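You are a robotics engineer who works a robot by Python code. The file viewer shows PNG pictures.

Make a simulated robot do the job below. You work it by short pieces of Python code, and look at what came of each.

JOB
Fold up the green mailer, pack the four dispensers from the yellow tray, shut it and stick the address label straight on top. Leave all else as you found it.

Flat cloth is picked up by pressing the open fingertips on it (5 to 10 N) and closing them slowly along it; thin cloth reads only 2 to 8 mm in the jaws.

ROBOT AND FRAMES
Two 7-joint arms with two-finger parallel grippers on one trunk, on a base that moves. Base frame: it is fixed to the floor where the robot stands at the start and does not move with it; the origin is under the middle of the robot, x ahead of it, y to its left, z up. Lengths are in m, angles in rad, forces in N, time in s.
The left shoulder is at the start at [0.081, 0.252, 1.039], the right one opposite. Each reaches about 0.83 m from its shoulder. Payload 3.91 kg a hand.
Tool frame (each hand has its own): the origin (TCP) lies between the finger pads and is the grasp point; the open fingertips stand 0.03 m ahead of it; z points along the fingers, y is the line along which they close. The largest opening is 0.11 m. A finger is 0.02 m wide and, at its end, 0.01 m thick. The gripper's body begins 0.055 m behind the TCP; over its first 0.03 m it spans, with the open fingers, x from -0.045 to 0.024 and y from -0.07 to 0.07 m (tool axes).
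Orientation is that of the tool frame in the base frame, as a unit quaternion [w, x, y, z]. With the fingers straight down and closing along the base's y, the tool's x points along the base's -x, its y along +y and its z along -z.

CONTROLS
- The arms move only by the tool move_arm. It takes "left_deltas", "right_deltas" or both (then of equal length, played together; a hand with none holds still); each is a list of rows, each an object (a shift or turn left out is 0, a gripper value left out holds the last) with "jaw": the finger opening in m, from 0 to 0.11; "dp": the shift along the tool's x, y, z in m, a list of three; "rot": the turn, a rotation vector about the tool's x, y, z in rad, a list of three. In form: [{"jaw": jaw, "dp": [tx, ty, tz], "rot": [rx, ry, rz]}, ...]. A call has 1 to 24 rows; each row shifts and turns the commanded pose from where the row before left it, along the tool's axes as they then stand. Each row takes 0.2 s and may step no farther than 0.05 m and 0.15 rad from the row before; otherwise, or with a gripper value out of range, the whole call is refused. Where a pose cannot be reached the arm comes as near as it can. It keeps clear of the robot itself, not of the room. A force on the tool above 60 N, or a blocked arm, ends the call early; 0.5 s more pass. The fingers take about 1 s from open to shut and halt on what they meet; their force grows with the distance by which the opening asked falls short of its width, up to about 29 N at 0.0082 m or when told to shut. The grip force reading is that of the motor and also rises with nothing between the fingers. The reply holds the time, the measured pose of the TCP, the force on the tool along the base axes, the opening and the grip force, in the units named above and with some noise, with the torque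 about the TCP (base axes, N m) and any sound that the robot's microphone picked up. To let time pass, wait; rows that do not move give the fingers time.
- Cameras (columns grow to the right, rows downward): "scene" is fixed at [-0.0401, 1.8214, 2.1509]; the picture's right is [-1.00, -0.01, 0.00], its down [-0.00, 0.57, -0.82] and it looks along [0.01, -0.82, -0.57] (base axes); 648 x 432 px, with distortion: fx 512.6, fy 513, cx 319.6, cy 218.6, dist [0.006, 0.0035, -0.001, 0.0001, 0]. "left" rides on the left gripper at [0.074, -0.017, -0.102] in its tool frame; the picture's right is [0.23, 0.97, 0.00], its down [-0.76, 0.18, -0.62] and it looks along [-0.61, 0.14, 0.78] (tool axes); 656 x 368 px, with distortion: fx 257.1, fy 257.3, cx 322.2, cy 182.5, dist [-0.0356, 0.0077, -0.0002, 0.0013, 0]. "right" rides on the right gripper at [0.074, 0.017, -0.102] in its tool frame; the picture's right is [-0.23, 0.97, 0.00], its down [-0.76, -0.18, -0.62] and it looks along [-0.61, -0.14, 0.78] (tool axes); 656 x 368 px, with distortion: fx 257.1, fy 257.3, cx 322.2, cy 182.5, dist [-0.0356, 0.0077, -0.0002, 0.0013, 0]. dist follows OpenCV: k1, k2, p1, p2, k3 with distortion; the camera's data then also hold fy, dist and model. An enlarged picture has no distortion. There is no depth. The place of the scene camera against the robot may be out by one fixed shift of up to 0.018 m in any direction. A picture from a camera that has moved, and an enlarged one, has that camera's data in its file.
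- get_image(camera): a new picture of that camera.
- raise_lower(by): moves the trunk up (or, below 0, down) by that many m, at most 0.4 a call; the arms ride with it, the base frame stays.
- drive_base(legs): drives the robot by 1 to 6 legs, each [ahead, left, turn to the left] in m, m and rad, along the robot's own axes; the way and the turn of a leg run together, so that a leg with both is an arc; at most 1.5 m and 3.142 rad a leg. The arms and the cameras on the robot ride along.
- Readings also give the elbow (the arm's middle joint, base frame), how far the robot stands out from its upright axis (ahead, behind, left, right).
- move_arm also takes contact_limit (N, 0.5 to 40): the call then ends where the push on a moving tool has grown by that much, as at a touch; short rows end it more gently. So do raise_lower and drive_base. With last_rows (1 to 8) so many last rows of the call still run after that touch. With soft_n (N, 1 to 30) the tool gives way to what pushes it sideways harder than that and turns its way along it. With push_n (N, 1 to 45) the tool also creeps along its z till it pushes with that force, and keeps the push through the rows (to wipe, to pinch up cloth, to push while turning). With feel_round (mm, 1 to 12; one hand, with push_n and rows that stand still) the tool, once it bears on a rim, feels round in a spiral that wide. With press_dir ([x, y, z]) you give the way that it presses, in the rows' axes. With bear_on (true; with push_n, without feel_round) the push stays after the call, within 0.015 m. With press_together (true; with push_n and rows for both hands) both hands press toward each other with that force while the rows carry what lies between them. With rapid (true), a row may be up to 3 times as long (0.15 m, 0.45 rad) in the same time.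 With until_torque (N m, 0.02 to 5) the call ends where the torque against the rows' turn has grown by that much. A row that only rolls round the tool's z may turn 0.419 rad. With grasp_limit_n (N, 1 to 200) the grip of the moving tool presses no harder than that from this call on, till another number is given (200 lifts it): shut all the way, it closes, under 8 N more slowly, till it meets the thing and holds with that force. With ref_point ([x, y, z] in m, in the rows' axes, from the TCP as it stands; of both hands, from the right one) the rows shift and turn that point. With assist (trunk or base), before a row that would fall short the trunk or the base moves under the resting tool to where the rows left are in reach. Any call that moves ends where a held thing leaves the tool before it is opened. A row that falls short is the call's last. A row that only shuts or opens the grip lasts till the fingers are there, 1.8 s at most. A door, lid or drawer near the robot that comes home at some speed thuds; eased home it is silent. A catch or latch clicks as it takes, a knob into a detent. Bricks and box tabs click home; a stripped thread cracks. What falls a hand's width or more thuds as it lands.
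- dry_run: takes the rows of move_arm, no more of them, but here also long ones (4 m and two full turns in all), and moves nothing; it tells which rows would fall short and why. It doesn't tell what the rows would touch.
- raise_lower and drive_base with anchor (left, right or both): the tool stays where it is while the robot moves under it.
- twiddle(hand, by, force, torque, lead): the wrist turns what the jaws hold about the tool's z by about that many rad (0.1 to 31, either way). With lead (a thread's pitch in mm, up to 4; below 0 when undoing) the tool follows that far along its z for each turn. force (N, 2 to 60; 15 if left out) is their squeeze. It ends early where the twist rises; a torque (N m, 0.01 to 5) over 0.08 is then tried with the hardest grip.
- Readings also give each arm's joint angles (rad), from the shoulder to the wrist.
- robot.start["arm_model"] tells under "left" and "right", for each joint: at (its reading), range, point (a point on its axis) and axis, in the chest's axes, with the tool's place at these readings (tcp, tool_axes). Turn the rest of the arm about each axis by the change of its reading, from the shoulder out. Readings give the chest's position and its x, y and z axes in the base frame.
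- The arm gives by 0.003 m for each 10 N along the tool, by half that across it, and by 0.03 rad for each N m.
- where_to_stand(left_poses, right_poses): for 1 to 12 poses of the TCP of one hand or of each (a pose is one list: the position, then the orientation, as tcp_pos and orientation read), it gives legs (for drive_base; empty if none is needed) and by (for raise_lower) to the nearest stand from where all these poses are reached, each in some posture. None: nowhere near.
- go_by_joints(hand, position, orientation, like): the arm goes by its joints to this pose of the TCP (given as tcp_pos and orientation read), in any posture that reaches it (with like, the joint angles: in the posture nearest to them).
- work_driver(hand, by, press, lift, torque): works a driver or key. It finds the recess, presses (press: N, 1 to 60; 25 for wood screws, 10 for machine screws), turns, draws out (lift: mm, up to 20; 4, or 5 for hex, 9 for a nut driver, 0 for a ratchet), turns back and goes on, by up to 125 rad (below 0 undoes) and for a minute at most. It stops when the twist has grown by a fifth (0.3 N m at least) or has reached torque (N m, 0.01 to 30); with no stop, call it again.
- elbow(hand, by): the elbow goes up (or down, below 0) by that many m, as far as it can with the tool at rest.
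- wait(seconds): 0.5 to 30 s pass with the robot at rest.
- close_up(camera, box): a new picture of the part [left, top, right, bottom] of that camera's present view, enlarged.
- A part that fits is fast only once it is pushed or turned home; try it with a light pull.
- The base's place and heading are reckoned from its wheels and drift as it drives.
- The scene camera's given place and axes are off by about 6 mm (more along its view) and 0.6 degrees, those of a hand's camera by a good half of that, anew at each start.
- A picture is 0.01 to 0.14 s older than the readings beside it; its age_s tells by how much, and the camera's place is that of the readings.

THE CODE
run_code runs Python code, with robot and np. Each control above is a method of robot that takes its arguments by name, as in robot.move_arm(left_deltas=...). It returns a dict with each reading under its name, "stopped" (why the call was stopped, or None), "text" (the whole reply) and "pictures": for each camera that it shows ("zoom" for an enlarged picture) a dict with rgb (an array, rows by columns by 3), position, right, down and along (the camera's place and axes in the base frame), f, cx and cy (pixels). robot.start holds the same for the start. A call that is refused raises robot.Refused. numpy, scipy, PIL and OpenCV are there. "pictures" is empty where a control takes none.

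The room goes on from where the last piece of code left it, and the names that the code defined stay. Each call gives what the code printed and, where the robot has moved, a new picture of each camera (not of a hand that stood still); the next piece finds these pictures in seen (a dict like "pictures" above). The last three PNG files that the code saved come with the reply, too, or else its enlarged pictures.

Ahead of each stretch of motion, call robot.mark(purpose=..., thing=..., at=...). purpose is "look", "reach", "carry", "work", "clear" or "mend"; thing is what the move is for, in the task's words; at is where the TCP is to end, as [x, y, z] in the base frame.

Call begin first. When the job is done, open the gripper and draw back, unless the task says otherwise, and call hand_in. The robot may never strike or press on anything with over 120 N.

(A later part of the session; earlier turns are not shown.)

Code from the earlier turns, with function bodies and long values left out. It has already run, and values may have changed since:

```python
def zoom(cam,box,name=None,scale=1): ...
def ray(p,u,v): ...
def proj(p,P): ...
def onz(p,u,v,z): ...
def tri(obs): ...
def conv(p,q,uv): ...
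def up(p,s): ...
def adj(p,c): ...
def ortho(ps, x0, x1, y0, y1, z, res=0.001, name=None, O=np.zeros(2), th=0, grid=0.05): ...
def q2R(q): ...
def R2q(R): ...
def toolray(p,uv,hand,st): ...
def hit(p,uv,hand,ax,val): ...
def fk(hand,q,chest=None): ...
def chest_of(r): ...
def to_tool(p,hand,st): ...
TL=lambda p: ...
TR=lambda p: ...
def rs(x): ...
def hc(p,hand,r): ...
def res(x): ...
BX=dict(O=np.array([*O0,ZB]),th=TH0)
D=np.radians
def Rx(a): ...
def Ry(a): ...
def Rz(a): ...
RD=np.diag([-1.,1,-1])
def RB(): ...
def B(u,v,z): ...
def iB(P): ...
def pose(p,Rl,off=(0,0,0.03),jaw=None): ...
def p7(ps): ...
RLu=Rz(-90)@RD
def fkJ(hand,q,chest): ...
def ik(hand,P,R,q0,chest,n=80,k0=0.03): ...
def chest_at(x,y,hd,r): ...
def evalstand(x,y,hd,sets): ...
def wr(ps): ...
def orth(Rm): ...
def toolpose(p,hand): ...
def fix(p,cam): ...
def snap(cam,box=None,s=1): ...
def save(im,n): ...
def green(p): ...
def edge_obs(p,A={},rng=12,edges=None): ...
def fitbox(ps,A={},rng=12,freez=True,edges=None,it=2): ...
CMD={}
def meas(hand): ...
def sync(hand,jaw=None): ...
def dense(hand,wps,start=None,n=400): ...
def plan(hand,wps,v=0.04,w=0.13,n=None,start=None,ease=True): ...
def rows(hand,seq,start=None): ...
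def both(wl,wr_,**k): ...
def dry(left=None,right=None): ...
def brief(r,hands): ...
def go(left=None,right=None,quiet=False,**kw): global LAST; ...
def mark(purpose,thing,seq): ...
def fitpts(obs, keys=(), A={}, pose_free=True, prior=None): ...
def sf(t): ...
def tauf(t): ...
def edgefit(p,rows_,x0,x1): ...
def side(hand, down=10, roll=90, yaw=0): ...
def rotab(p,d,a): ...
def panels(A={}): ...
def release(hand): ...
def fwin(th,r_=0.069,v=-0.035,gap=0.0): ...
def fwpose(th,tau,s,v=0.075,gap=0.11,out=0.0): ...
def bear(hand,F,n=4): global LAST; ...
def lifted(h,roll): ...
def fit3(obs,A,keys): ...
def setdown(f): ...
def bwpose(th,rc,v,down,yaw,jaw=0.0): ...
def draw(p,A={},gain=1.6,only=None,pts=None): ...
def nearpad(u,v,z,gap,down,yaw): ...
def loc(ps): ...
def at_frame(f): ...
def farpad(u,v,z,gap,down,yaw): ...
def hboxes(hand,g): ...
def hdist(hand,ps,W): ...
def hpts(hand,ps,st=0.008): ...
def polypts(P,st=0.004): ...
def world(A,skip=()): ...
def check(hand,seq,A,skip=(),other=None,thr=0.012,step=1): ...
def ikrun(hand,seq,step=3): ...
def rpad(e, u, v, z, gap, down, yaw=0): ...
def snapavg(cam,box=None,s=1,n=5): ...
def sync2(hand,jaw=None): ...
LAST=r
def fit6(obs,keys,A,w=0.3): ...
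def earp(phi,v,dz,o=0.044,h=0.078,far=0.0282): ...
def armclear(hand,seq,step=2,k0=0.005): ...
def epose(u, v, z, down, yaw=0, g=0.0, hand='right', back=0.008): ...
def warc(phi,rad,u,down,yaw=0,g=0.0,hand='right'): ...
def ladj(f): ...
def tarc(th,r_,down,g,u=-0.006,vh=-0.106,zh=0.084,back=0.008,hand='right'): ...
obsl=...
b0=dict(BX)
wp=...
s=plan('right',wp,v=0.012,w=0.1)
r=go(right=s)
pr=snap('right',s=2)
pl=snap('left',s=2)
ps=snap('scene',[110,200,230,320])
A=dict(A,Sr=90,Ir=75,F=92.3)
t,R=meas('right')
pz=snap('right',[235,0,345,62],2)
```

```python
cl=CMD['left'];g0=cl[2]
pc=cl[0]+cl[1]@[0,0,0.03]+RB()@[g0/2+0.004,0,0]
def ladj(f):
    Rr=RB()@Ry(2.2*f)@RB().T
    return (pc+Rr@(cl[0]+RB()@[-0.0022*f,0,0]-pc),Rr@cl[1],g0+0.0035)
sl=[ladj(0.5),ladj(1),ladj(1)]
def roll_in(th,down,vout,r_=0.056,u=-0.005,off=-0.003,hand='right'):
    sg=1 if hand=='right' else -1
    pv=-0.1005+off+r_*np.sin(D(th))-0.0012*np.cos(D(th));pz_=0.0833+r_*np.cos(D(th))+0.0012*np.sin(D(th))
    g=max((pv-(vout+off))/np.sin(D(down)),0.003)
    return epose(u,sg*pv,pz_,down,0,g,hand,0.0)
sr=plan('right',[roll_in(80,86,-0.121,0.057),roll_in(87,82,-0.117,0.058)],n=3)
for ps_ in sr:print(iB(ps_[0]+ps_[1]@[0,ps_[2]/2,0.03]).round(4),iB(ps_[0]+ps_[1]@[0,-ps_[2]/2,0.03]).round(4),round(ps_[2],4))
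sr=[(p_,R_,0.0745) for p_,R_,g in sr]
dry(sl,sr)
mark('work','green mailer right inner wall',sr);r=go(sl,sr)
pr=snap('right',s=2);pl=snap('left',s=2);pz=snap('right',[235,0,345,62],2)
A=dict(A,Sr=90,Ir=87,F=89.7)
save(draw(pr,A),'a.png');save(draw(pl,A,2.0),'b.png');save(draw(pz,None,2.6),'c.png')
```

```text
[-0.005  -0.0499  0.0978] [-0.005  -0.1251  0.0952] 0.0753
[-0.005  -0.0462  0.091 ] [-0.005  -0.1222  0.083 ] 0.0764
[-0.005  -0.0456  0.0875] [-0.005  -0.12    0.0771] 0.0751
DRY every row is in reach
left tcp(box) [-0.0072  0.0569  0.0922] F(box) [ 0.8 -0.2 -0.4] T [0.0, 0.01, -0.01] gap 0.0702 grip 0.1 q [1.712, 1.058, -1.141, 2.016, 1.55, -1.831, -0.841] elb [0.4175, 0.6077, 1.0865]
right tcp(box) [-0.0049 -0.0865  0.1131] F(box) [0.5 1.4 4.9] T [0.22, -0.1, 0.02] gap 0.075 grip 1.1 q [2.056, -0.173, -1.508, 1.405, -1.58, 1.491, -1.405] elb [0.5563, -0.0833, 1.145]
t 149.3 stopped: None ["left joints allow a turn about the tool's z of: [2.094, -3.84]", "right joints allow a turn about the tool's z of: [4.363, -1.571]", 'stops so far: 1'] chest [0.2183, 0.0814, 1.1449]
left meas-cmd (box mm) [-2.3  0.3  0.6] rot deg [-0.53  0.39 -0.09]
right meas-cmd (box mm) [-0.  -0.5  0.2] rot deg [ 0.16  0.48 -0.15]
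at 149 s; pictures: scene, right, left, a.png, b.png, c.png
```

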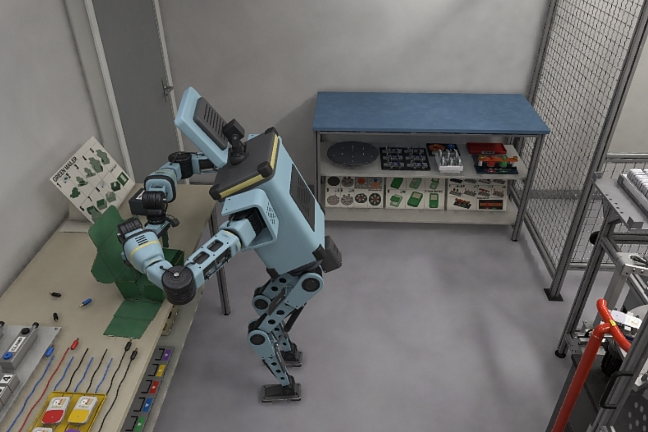

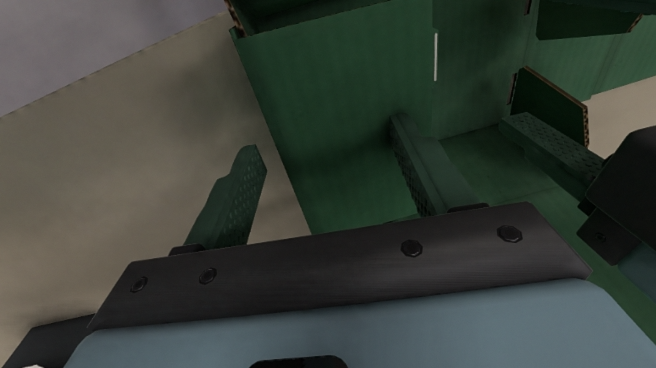

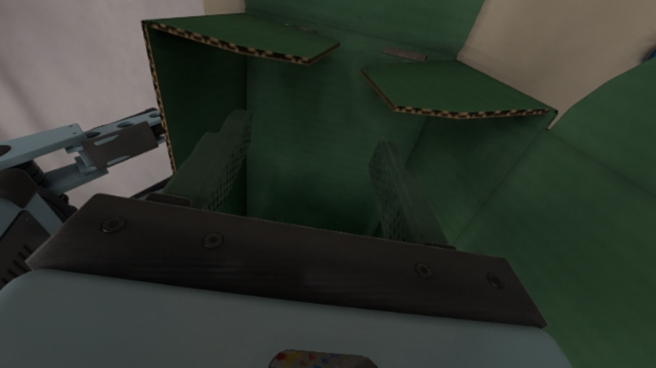

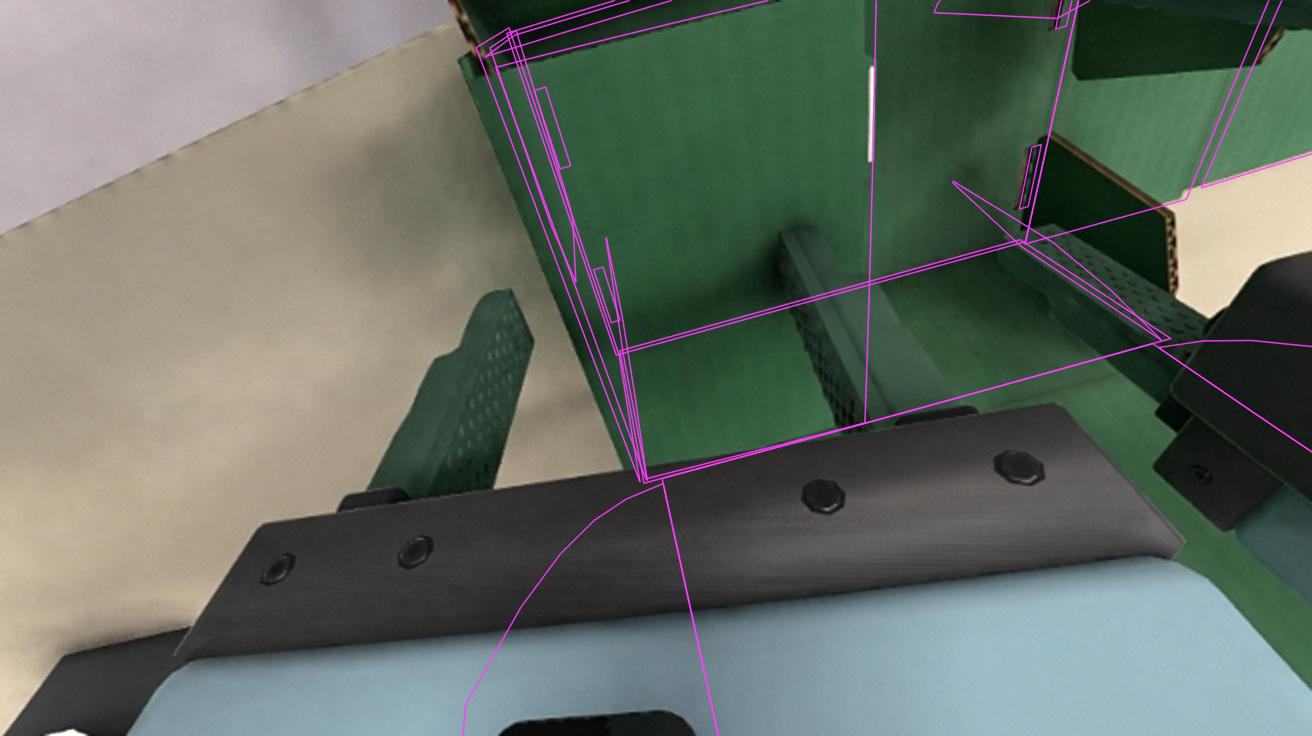

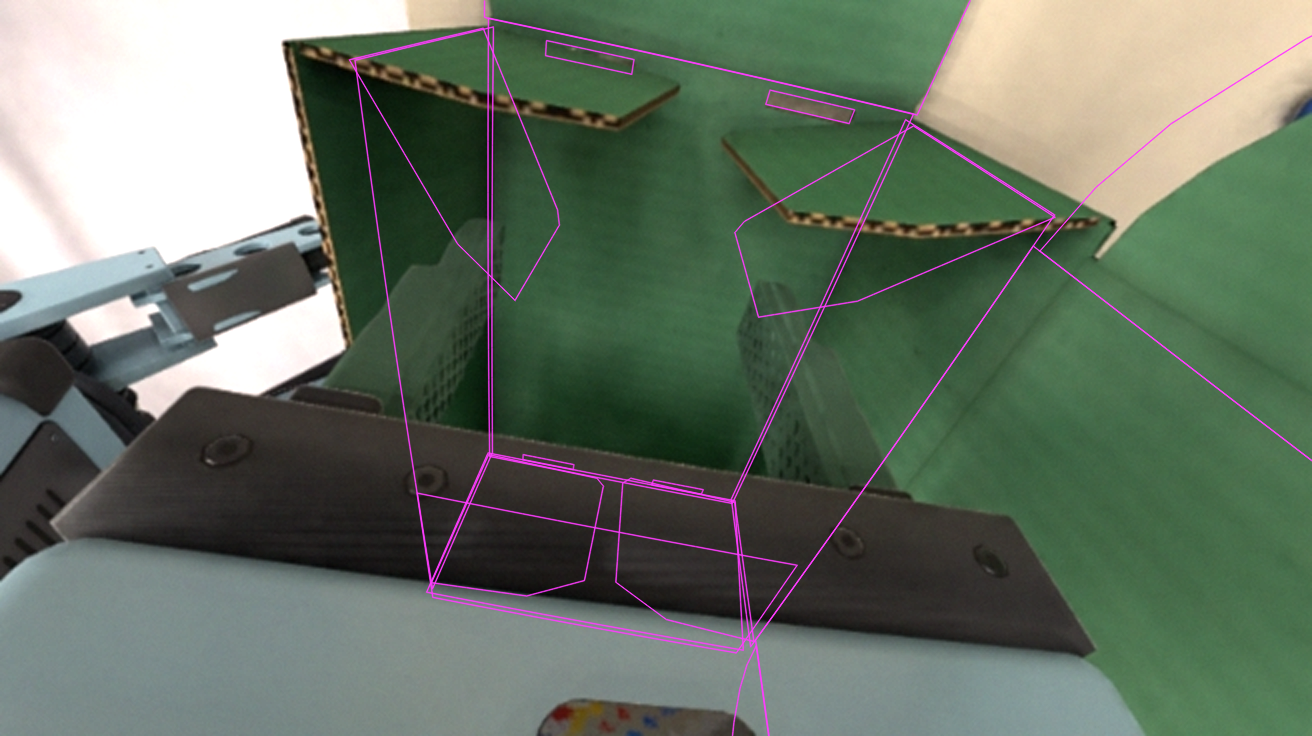

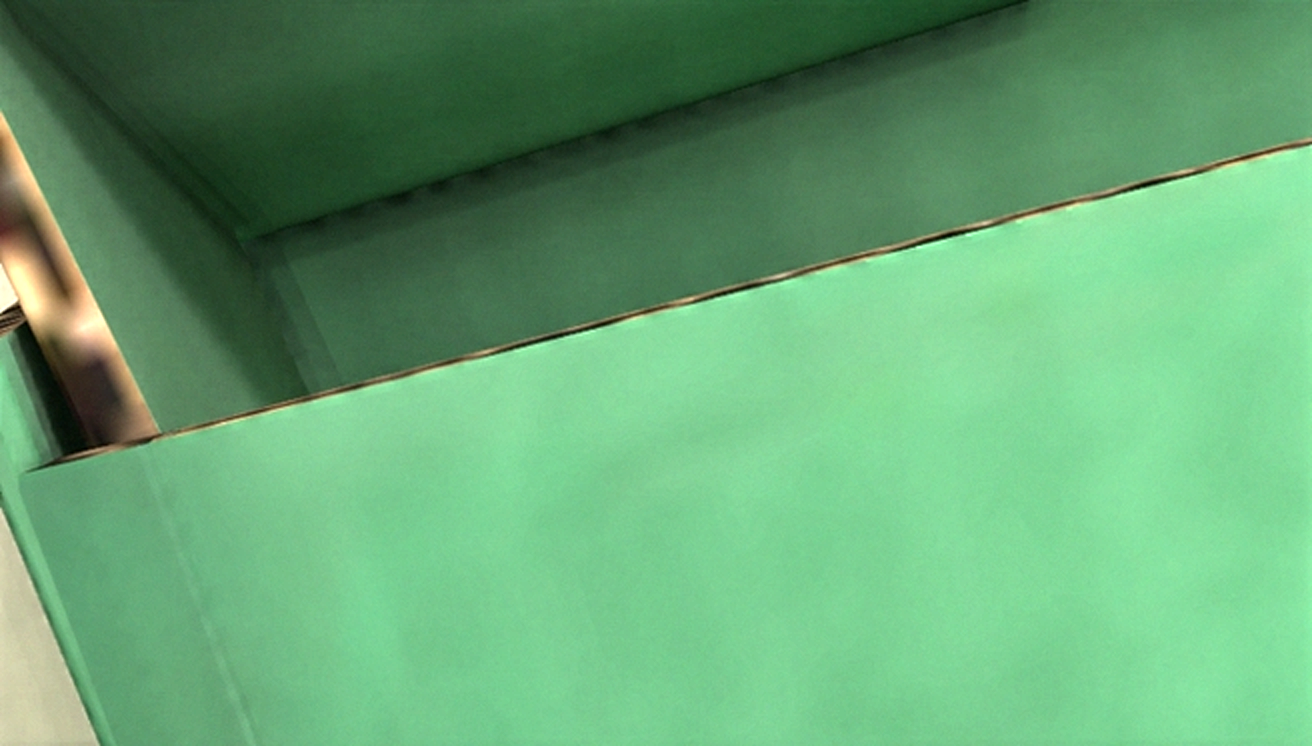

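```python
obsl=[(pl,'slot1l',(0,1,2,3),(810,107)),(pl,'Sl',1,(915,118)),(pl,'F',2,(289,44)),(pl,'B',2,(1113,222)),(pl,'EFl',(1,2),(678,89)),(pl,'EFl',3,(617,124)),(pl,'EBl',(1,2),(724,140)),(pl,'EBl',3,(790,217)),(pl,'EBl',4,(915,232))]
A=fitpts(obsl,['F','B','EFl','EBl'],dict(A,F=78,B=74,EFl=95,EBl=100))
save(draw(pl,A,2.0),'b.png');P=panels(A);print(P['EFl'],P['EBl'],P['EFr'],P['EBr'])
t,R=meas('left');print(iB(t+0.03*R[:,2]),iB(np.array(LAST['left_tcp_pos'])+0.03*R[:,2]),iB(CMD['left'][0]+0.03*R[:,2]))
```

```text
pose [0.6081 0.3339] -8.74 {'F': 79.4, 'B': 76.3, 'EFl': 91.9, 'EBl': 101.3, 'EFr': 88.5, 'EBr': 98, 'Sr': 90, 'Ir': 87} res mm [ 0.3 -0.   1.1 -1.3 -0.5  0.4 -0.8  1.1 -1.6 -0.7  0.8  0.5  0.8 -0.5 -0.8  0.1  0.8  0.8]
[[-0.0721  0.103   0.0017]
 [-0.0104  0.1009  0.0132]
 [-0.0068  0.1007  0.0185]
 [-0.0174  0.1007  0.075 ]
 [-0.0438  0.1015  0.0833]
 [-0.0864  0.103   0.0784]] [[0.0724 0.103  0.0016]
 [0.0126 0.0907 0.0162]
 [0.0094 0.0898 0.0216]
 [0.023  0.0898 0.0775]
 [0.0494 0.0946 0.0844]
 [0.0909 0.103  0.0774]] [[-0.072  -0.103   0.0017]
 [-0.0103 -0.1046  0.0133]
 [-0.0067 -0.1047  0.0185]
 [-0.0173 -0.1047  0.075 ]
 [-0.0438 -0.1041  0.0833]
 [-0.0864 -0.103   0.0784]] [[ 0.0724 -0.103   0.0016]
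 [ 0.012  -0.0942  0.0164]
 [ 0.0087 -0.0936  0.0218]
 [ 0.0223 -0.0936  0.0776]
 [ 0.049  -0.097   0.0845]
 [ 0.0909 -0.103   0.0774]]
[-0.0098  0.0572  0.0622] [-0.0103  0.057   0.0623] [-0.0076  0.0569  0.0616]
at 149 s; pictures: b.png
```

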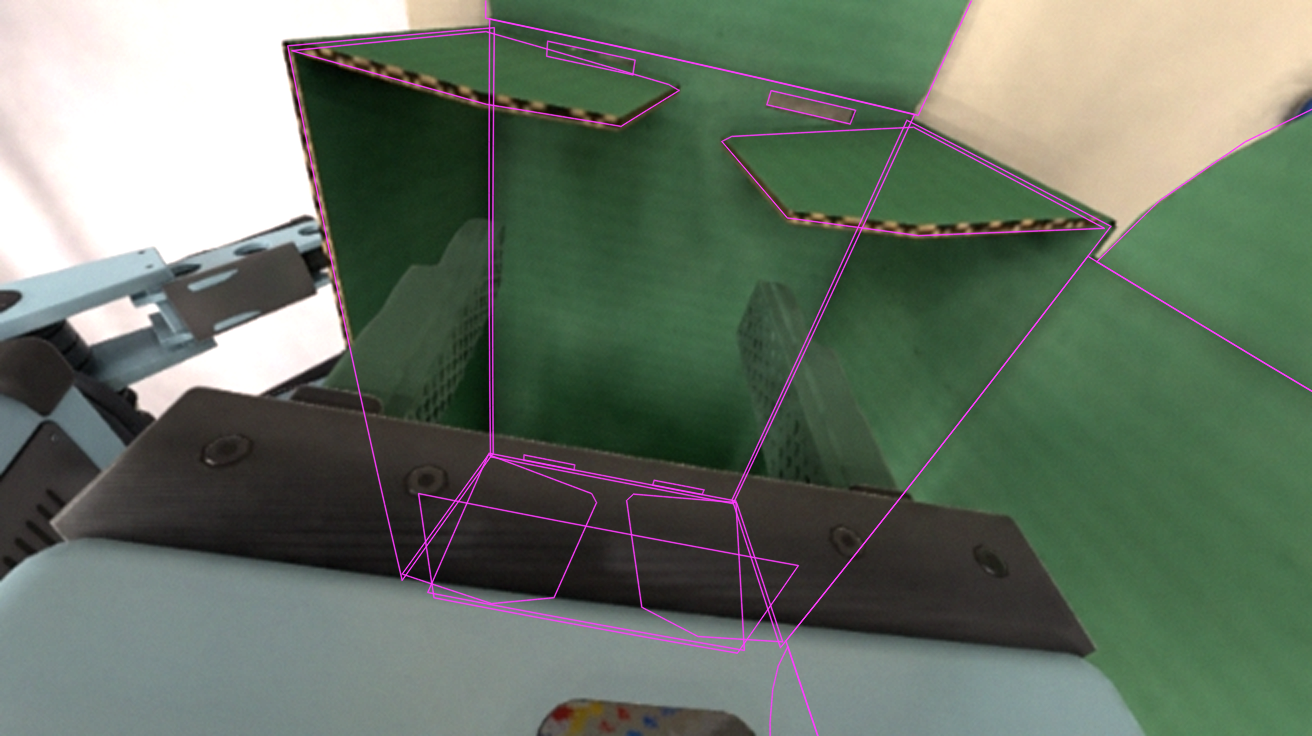

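```python
sync2('left',0.0702)
def ears(un,uf,v,z):return pose(((un+uf)/2,v,z),RLu,jaw=uf-un)
s=plan('left',[ears(-0.046,0.042,0.066,0.088),ears(-0.047,0.052,0.086,0.096),ears(-0.047,0.052,0.098,0.091)],v=0.018)
s+=[ears(-0.047,0.052,0.0985,0.084),ears(-0.047,0.052,0.0985,0.078)]
s+=[ears(-0.047+0.0144*f,0.052-0.0183*f,0.0985,0.0765-0.0075*f) for f in(0.15,0.4,0.65,0.88,1.0)];s+=[s[-1]]
check('left',s[:6],A,skip=('Sl','Il','Sr','Ir'));dry(s)
mark('mend','green mailer ears',s);r=go(s);brief(r,['right'])
A=dict(A,F=89.5,B=89)
pr=snap('right',s=2);pl=snap('left',s=2);pz=snap('right',[215,0,325,62],2)
save(draw(pr,A),'a.png');save(draw(pl,A,2.0),'b.png');save(draw(pz,None,2.6),'c.png')
```

```text
0 tip [-0.008  0.058  0.07 ] g 0.075 ztab 70 []
1 tip [-0.003  0.063  0.085] g 0.085 ztab 87 []
2 tip [0.001 0.076 0.094] g 0.095 ztab 96 []
3 tip [0.003 0.091 0.095] g 0.099 ztab 97 ['EBl/tip+1 11']
4 tip [0.002 0.098 0.091] g 0.099 ztab 93 ['EFl/tip-1 8', 'EBl/tip+1 7']
5 tip [0.003 0.099 0.084] g 0.099 ztab 86 ['EFl/tip-1 1', 'EBl/tip+1 0']
DRY every row is in reach
left tcp(box) [0.003  0.0984 0.1073] F(box) [ 0.6  1.4 16. ] T [0.09, 0.05, -0.07] gap 0.0654 grip 0.2 q [1.705, 1.147, -1.089, 1.986, 1.506, -1.782, -0.922] elb [0.3968, 0.6224, 1.097]
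t 152.0 stopped: None ["left joints allow a turn about the tool's z of: [2.094, -3.84]", 'stops so far: 1'] chest [0.2186, 0.0807, 1.1459]
left meas-cmd (box mm) [ 3.7 -0.7  8.3] rot deg [ 0.37 -0.56  0.12]
right tcp(box) [-0.0059 -0.0872  0.1092] F(box) [ 1.2 -0.4  0.9] T [0.05, -0.03, -0.02] gap 0.0744 grip 0.1 q [2.054, -0.176, -1.513, 1.401, -1.581, 1.492, -1.403] elb [0.5592, -0.0844, 1.1444]
t 152.0 stopped: None ["left joints allow a turn about the tool's z of: [2.094, -3.84]", 'stops so far: 1'] chest [0.2186, 0.0807, 1.1459]
at 152 s; pictures: scene, left, a.png, b.png, c.png
```

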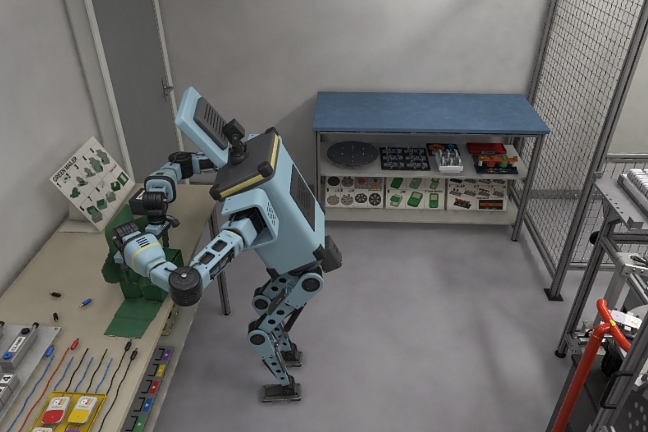

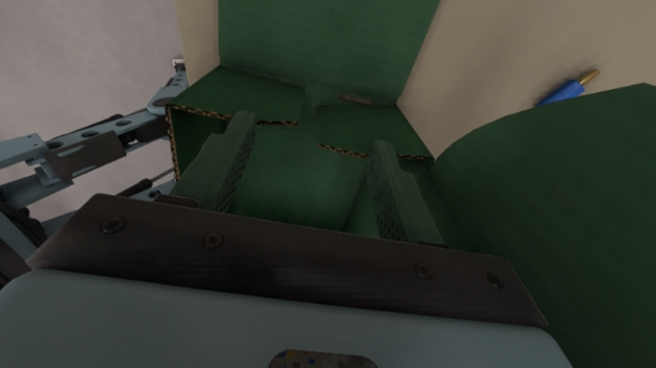

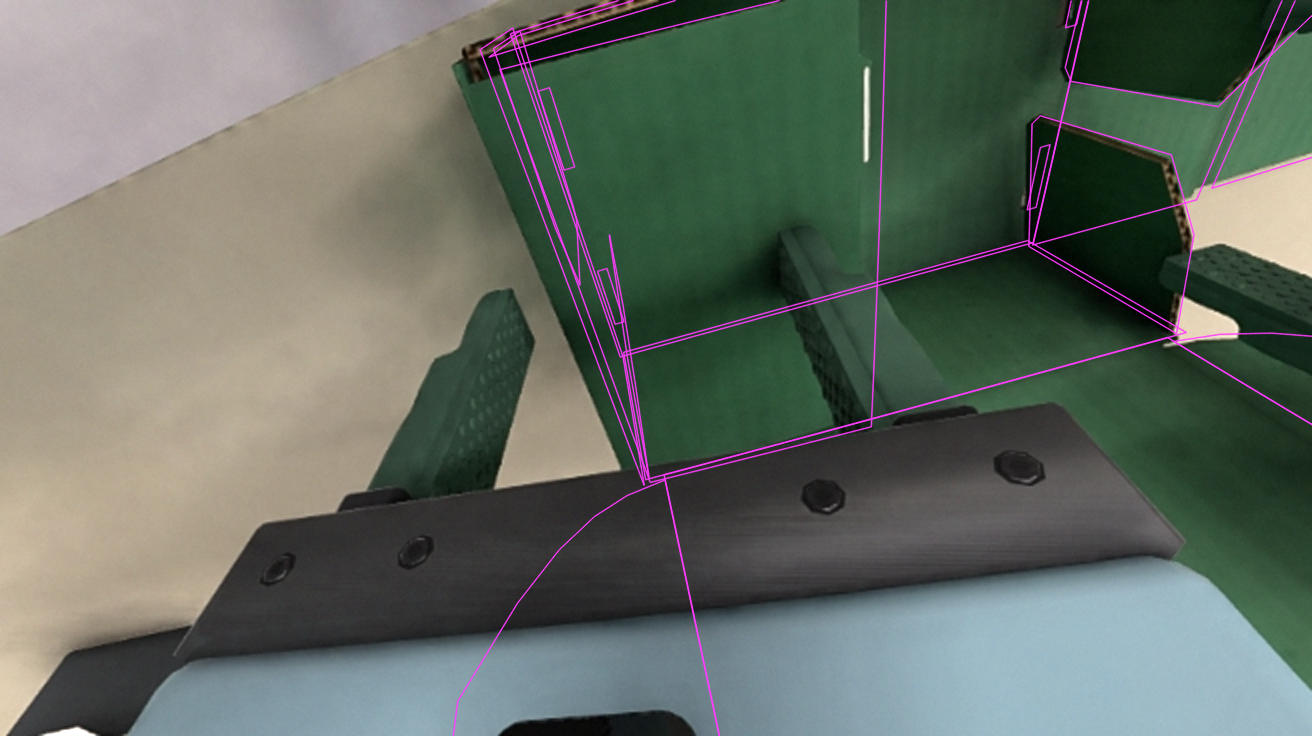

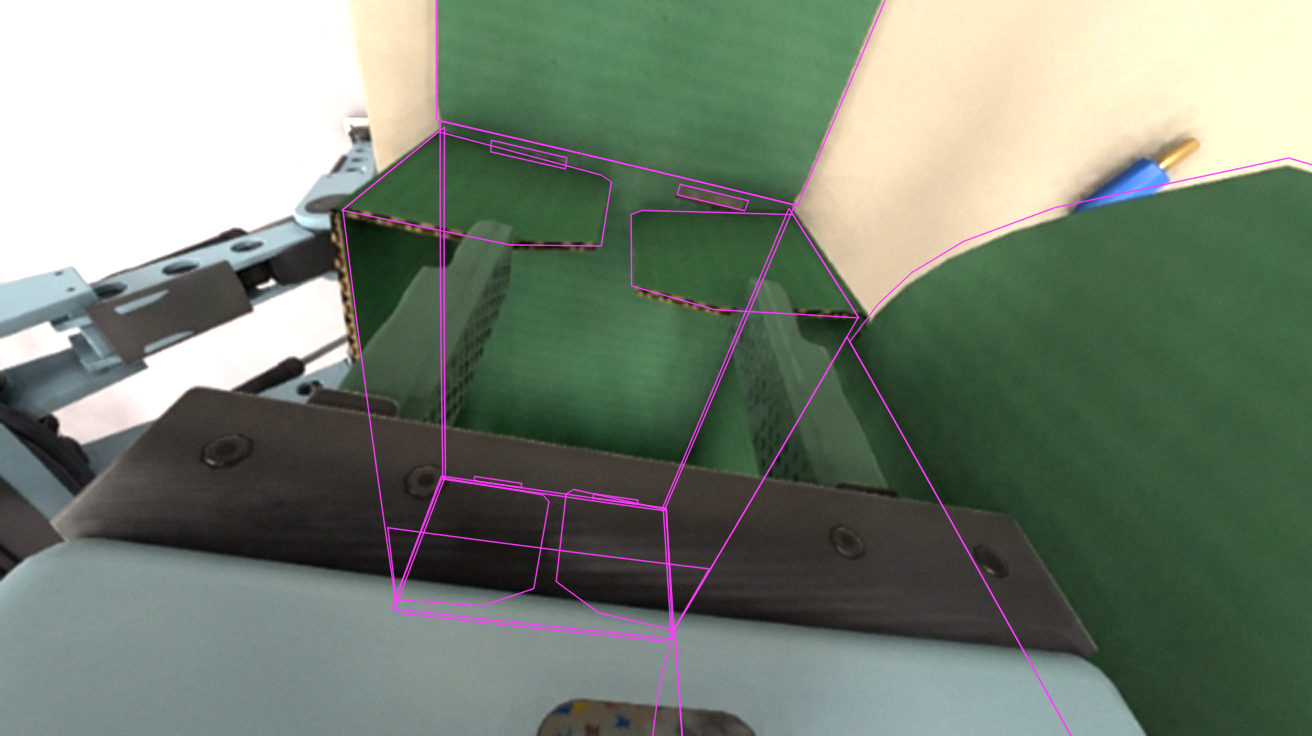

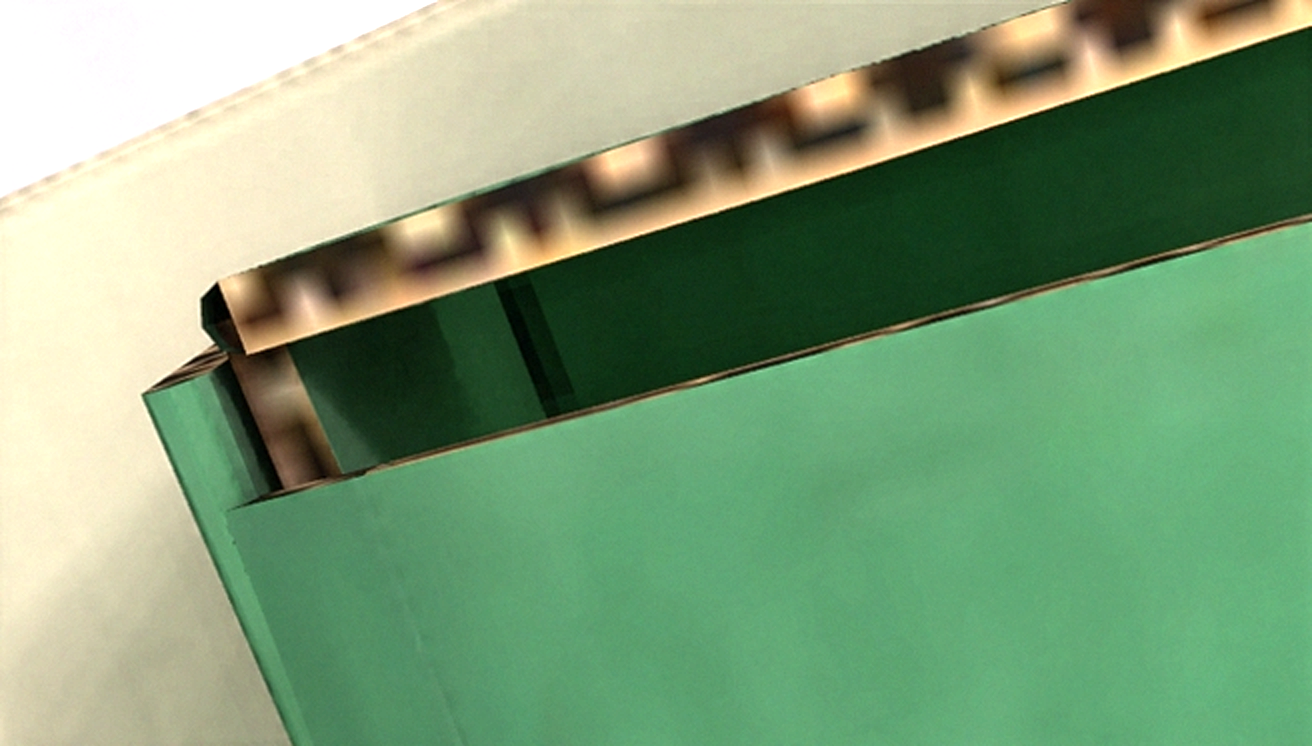

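```python
for uv in((453,66),(621,469)):print(iB(onz(pr,*uv,0.863+0.0845)).round(4))
t,R=meas('right');print('pads',iB(t+R@[0,0.0372,0.03]),iB(t+R@[0,-0.0372,0.03]))
s=[roll_in(th,dn,vo,r_,off=-0.004) for th,dn,vo,r_ in((96,81,-0.112,0.058),(106,81,-0.1095,0.058),(116,82,-0.109,0.058),(126,83,-0.109,0.057),(135,84,-0.109,0.057))]
for ps_ in s:print(iB(ps_[0]+ps_[1]@[0,ps_[2]/2,0.03]).round(4),iB(ps_[0]+ps_[1]@[0,-ps_[2]/2,0.03]).round(4),round(ps_[2],4))
dry(right=s)
mark('work','green mailer right inner wall',s);r=go(right=s,contact_limit=12);brief(r,['left'])
A=dict(A,Ir=135)
pr=snap('right',s=2);pl=snap('left',s=2);ps=snap('scene',[140,220,210,300])
save(draw(pr,A,2.0),'a.png');save(draw(pl,A,2.0),'b.png');save(draw(ps,None),'c.png')
```

```text
[-0.0714 -0.1116  0.0845]
[ 0.0599 -0.1107  0.0845]
pads [-0.0055 -0.0475  0.0856] [-0.0059 -0.1212  0.0754]
[-0.005  -0.0467  0.0784] [-0.005  -0.116   0.0675] 0.0702
[-0.005  -0.0484  0.0685] [-0.005  -0.1135  0.0582] 0.0659
[-0.005  -0.0518  0.059 ] [-0.005  -0.113   0.0504] 0.0618
[-0.005  -0.0577  0.0508] [-0.005 -0.113  0.044] 0.0557
[-0.005  -0.0633  0.0438] [-0.005  -0.113   0.0386] 0.0499
DRY every row is in reach
right tcp(box) [-0.0052 -0.0922  0.0684] F(box) [-0.9  0.7  1.3] T [0.05, 0.01, 0.03] gap 0.0498 grip 0.2 q [1.998, -0.182, -1.578, 1.395, -1.623, 1.459, -1.408] elb [0.557, -0.0825, 1.1213]
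t 154.2 stopped: None ["right joints allow a turn about the tool's z of: [4.363, -1.571]", 'stops so far: 1'] chest [0.2187, 0.0807, 1.1458]
right meas-cmd (box mm) [-0.1 -1.3 -2.9] rot deg [ 0.08  0.14 -0.25]
left tcp(box) [0.0029 0.0968 0.1074] F(box) [ 1.7  0.8 15.7] T [0.05, 0.04, -0.06] gap 0.0654 grip 0.1 q [1.705, 1.145, -1.089, 1.986, 1.508, -1.78, -0.92] elb [0.3968, 0.6224, 1.097]
t 154.2 stopped: None ["right joints allow a turn about the tool's z of: [4.363, -1.571]", 'stops so far: 1'] chest [0.2187, 0.0807, 1.1458]
at 154 s; pictures: scene, right, a.png, b.png, c.png
```

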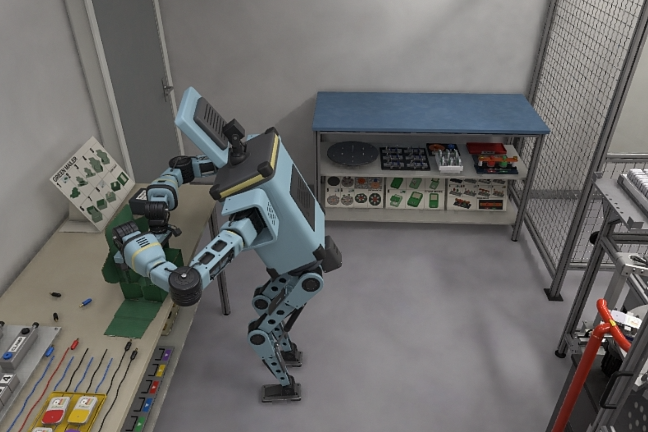

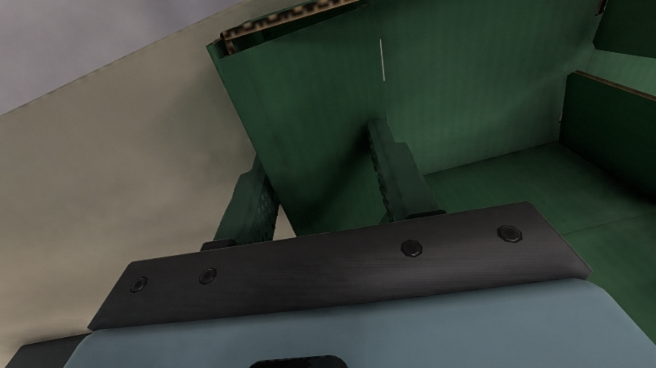

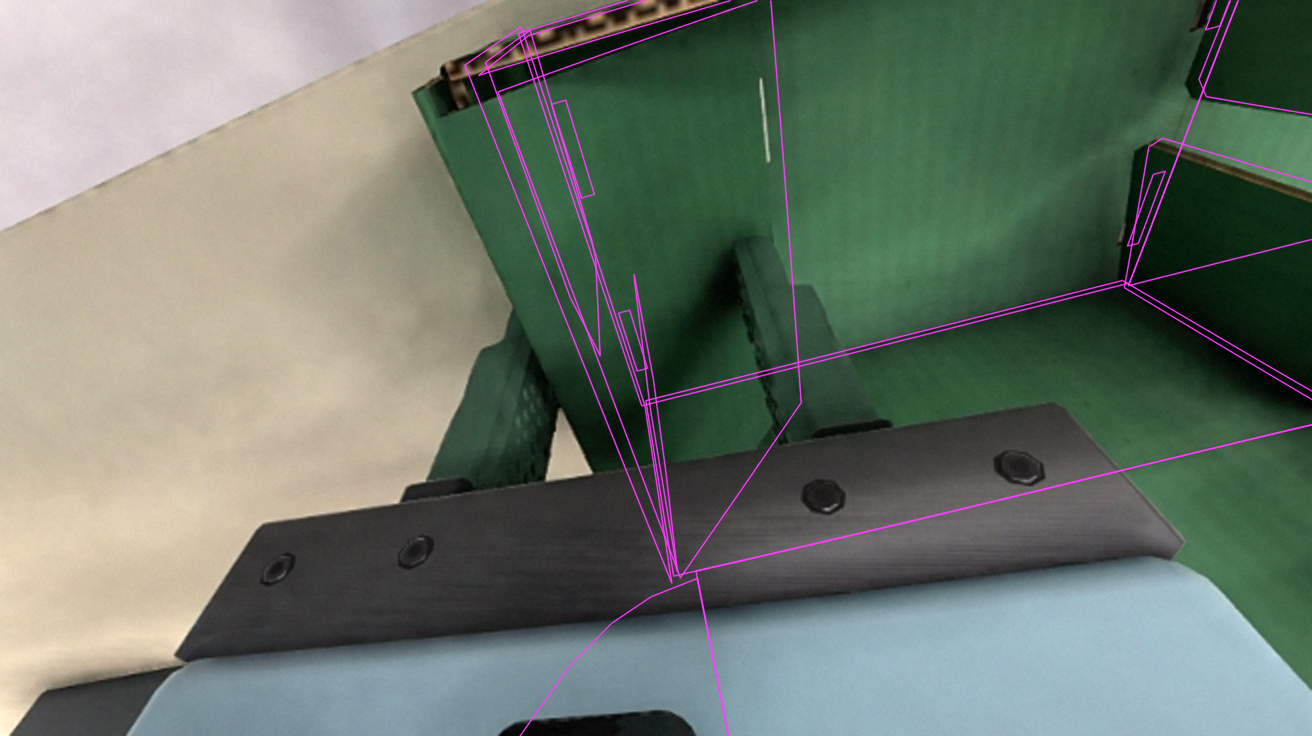

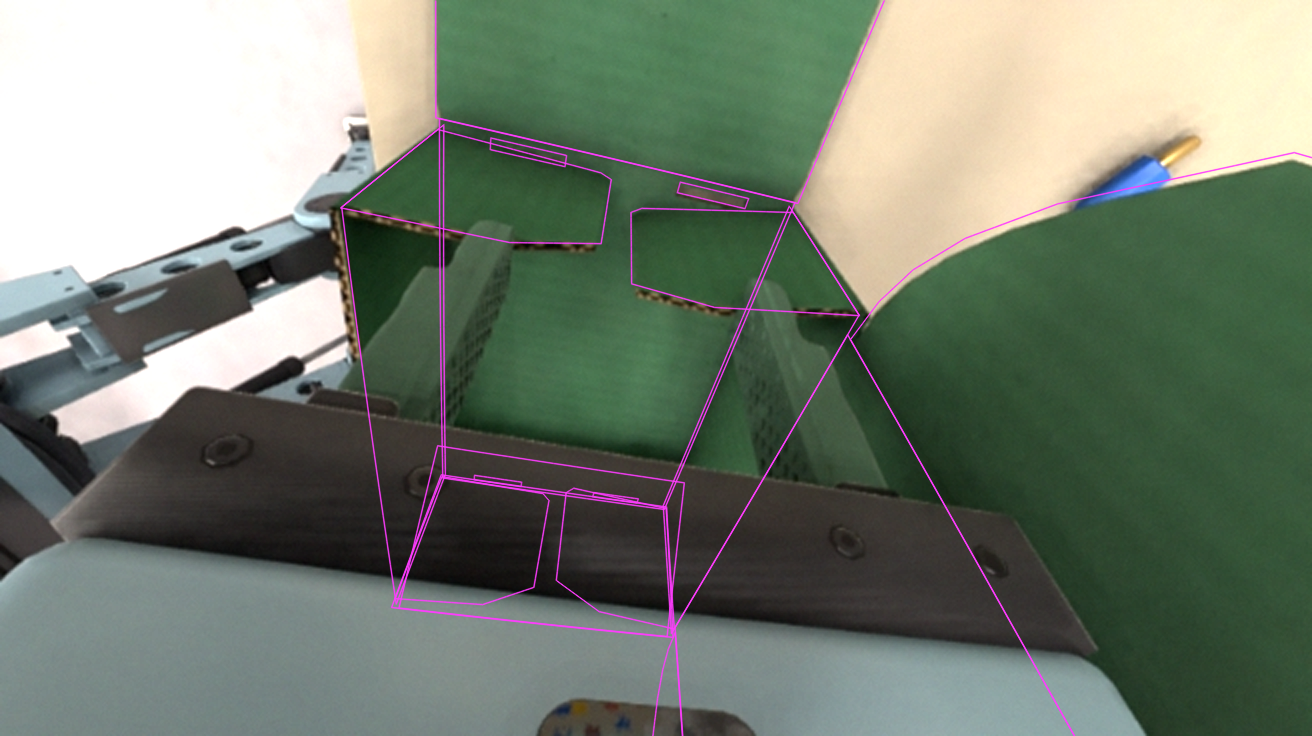

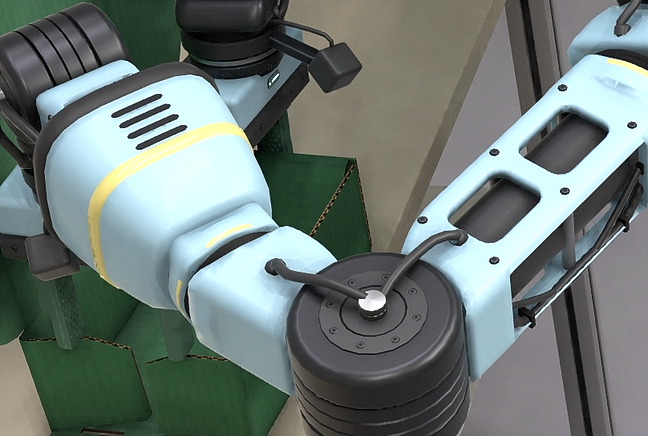

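```python
s=[roll_in(th,dn,vo,r_,off=-0.0037) for th,dn,vo,r_ in((145,86,-0.1085,0.057),(155,88,-0.108,0.057),(164,89,-0.108,0.057),(172,90,-0.108,0.057))]
s+=[pose((-0.005,-0.1068,0.0265),RD,jaw=0.005)]*3
for ps_ in s:print(iB(ps_[0]+ps_[1]@[0,ps_[2]/2,0.03]).round(4),iB(ps_[0]+ps_[1]@[0,-ps_[2]/2,0.03]).round(4),round(ps_[2],4))
mark('work','green mailer right inner wall',s);r=go(right=s,contact_limit=14);brief(r,['left'])
A=dict(A,Ir=180)
pr=snap('right',s=2);pl=snap('left',s=2);pz=snap('right',[215,0,375,110],2)
save(draw(pr,A,2.0),'a.png');save(draw(pl,A,2.0),'b.png');save(draw(pz,None,3.0),'c.png')
```

```text
[-0.005  -0.0705  0.0373] [-0.005  -0.1122  0.0344] 0.0418
[-0.005  -0.079   0.0321] [-0.005  -0.1117  0.031 ] 0.0327
[-0.005  -0.0873  0.0288] [-0.005  -0.1117  0.0284] 0.0244
[-0.005  -0.0951  0.027 ] [-0.005  -0.1117  0.027 ] 0.0166
[-0.005  -0.1043  0.0265] [-0.005  -0.1093  0.0265] 0.005
[-0.005  -0.1043  0.0265] [-0.005  -0.1093  0.0265] 0.005
[-0.005  -0.1043  0.0265] [-0.005  -0.1093  0.0265] 0.005
right tcp(box) [-0.0052 -0.0983  0.0616] F(box) [-0.6  1.6  1.7] T [0.34, -0.11, 0.05] gap 0.0215 grip 23.9 q [2.002, -0.199, -1.6, 1.367, -1.606, 1.504, -1.426] elb [0.5577, -0.0772, 1.1266]
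t 155.8 stopped: stopped in row 5 (right hand): the force on the tool changed by as much as was asked; the commanded pose now lies on the row's line, as far along as the tool got ["right joints allow a turn about the tool's z of: [4.363, -1.571]", 'stops so far: 1', "stopped in row 5 (right hand): the force on the tool changed by as much as was asked; the commanded pose now lies on the row's line, as far along as the tool got"] chest [0.2187, 0.0809, 1.1449]
right meas-cmd (box mm) [0.9 7.9 3.7] rot deg [2.14 0.18 0.33]
left tcp(box) [0.0036 0.0985 0.1081] F(box) [ 0.3 -0.3  2.2] T [0.03, 0.0, 0.0] gap 0.0658 grip 0.0 q [1.705, 1.145, -1.087, 1.986, 1.506, -1.78, -0.922] elb [0.3968, 0.6224, 1.097]
t 155.8 stopped: stopped in row 5 (right hand): the force on the tool changed by as much as was asked; the commanded pose now lies on the row's line, as far along as the tool got ["right joints allow a turn about the tool's z of: [4.363, -1.571]", 'stops so far: 1', "stopped in row 5 (right hand): the force on the tool changed by as much as was asked; the commanded pose now lies on the row's line, as far along as the tool got"] chest [0.2187, 0.0809, 1.1449]
at 156 s; pictures: scene, right, a.png, b.png, c.png
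```

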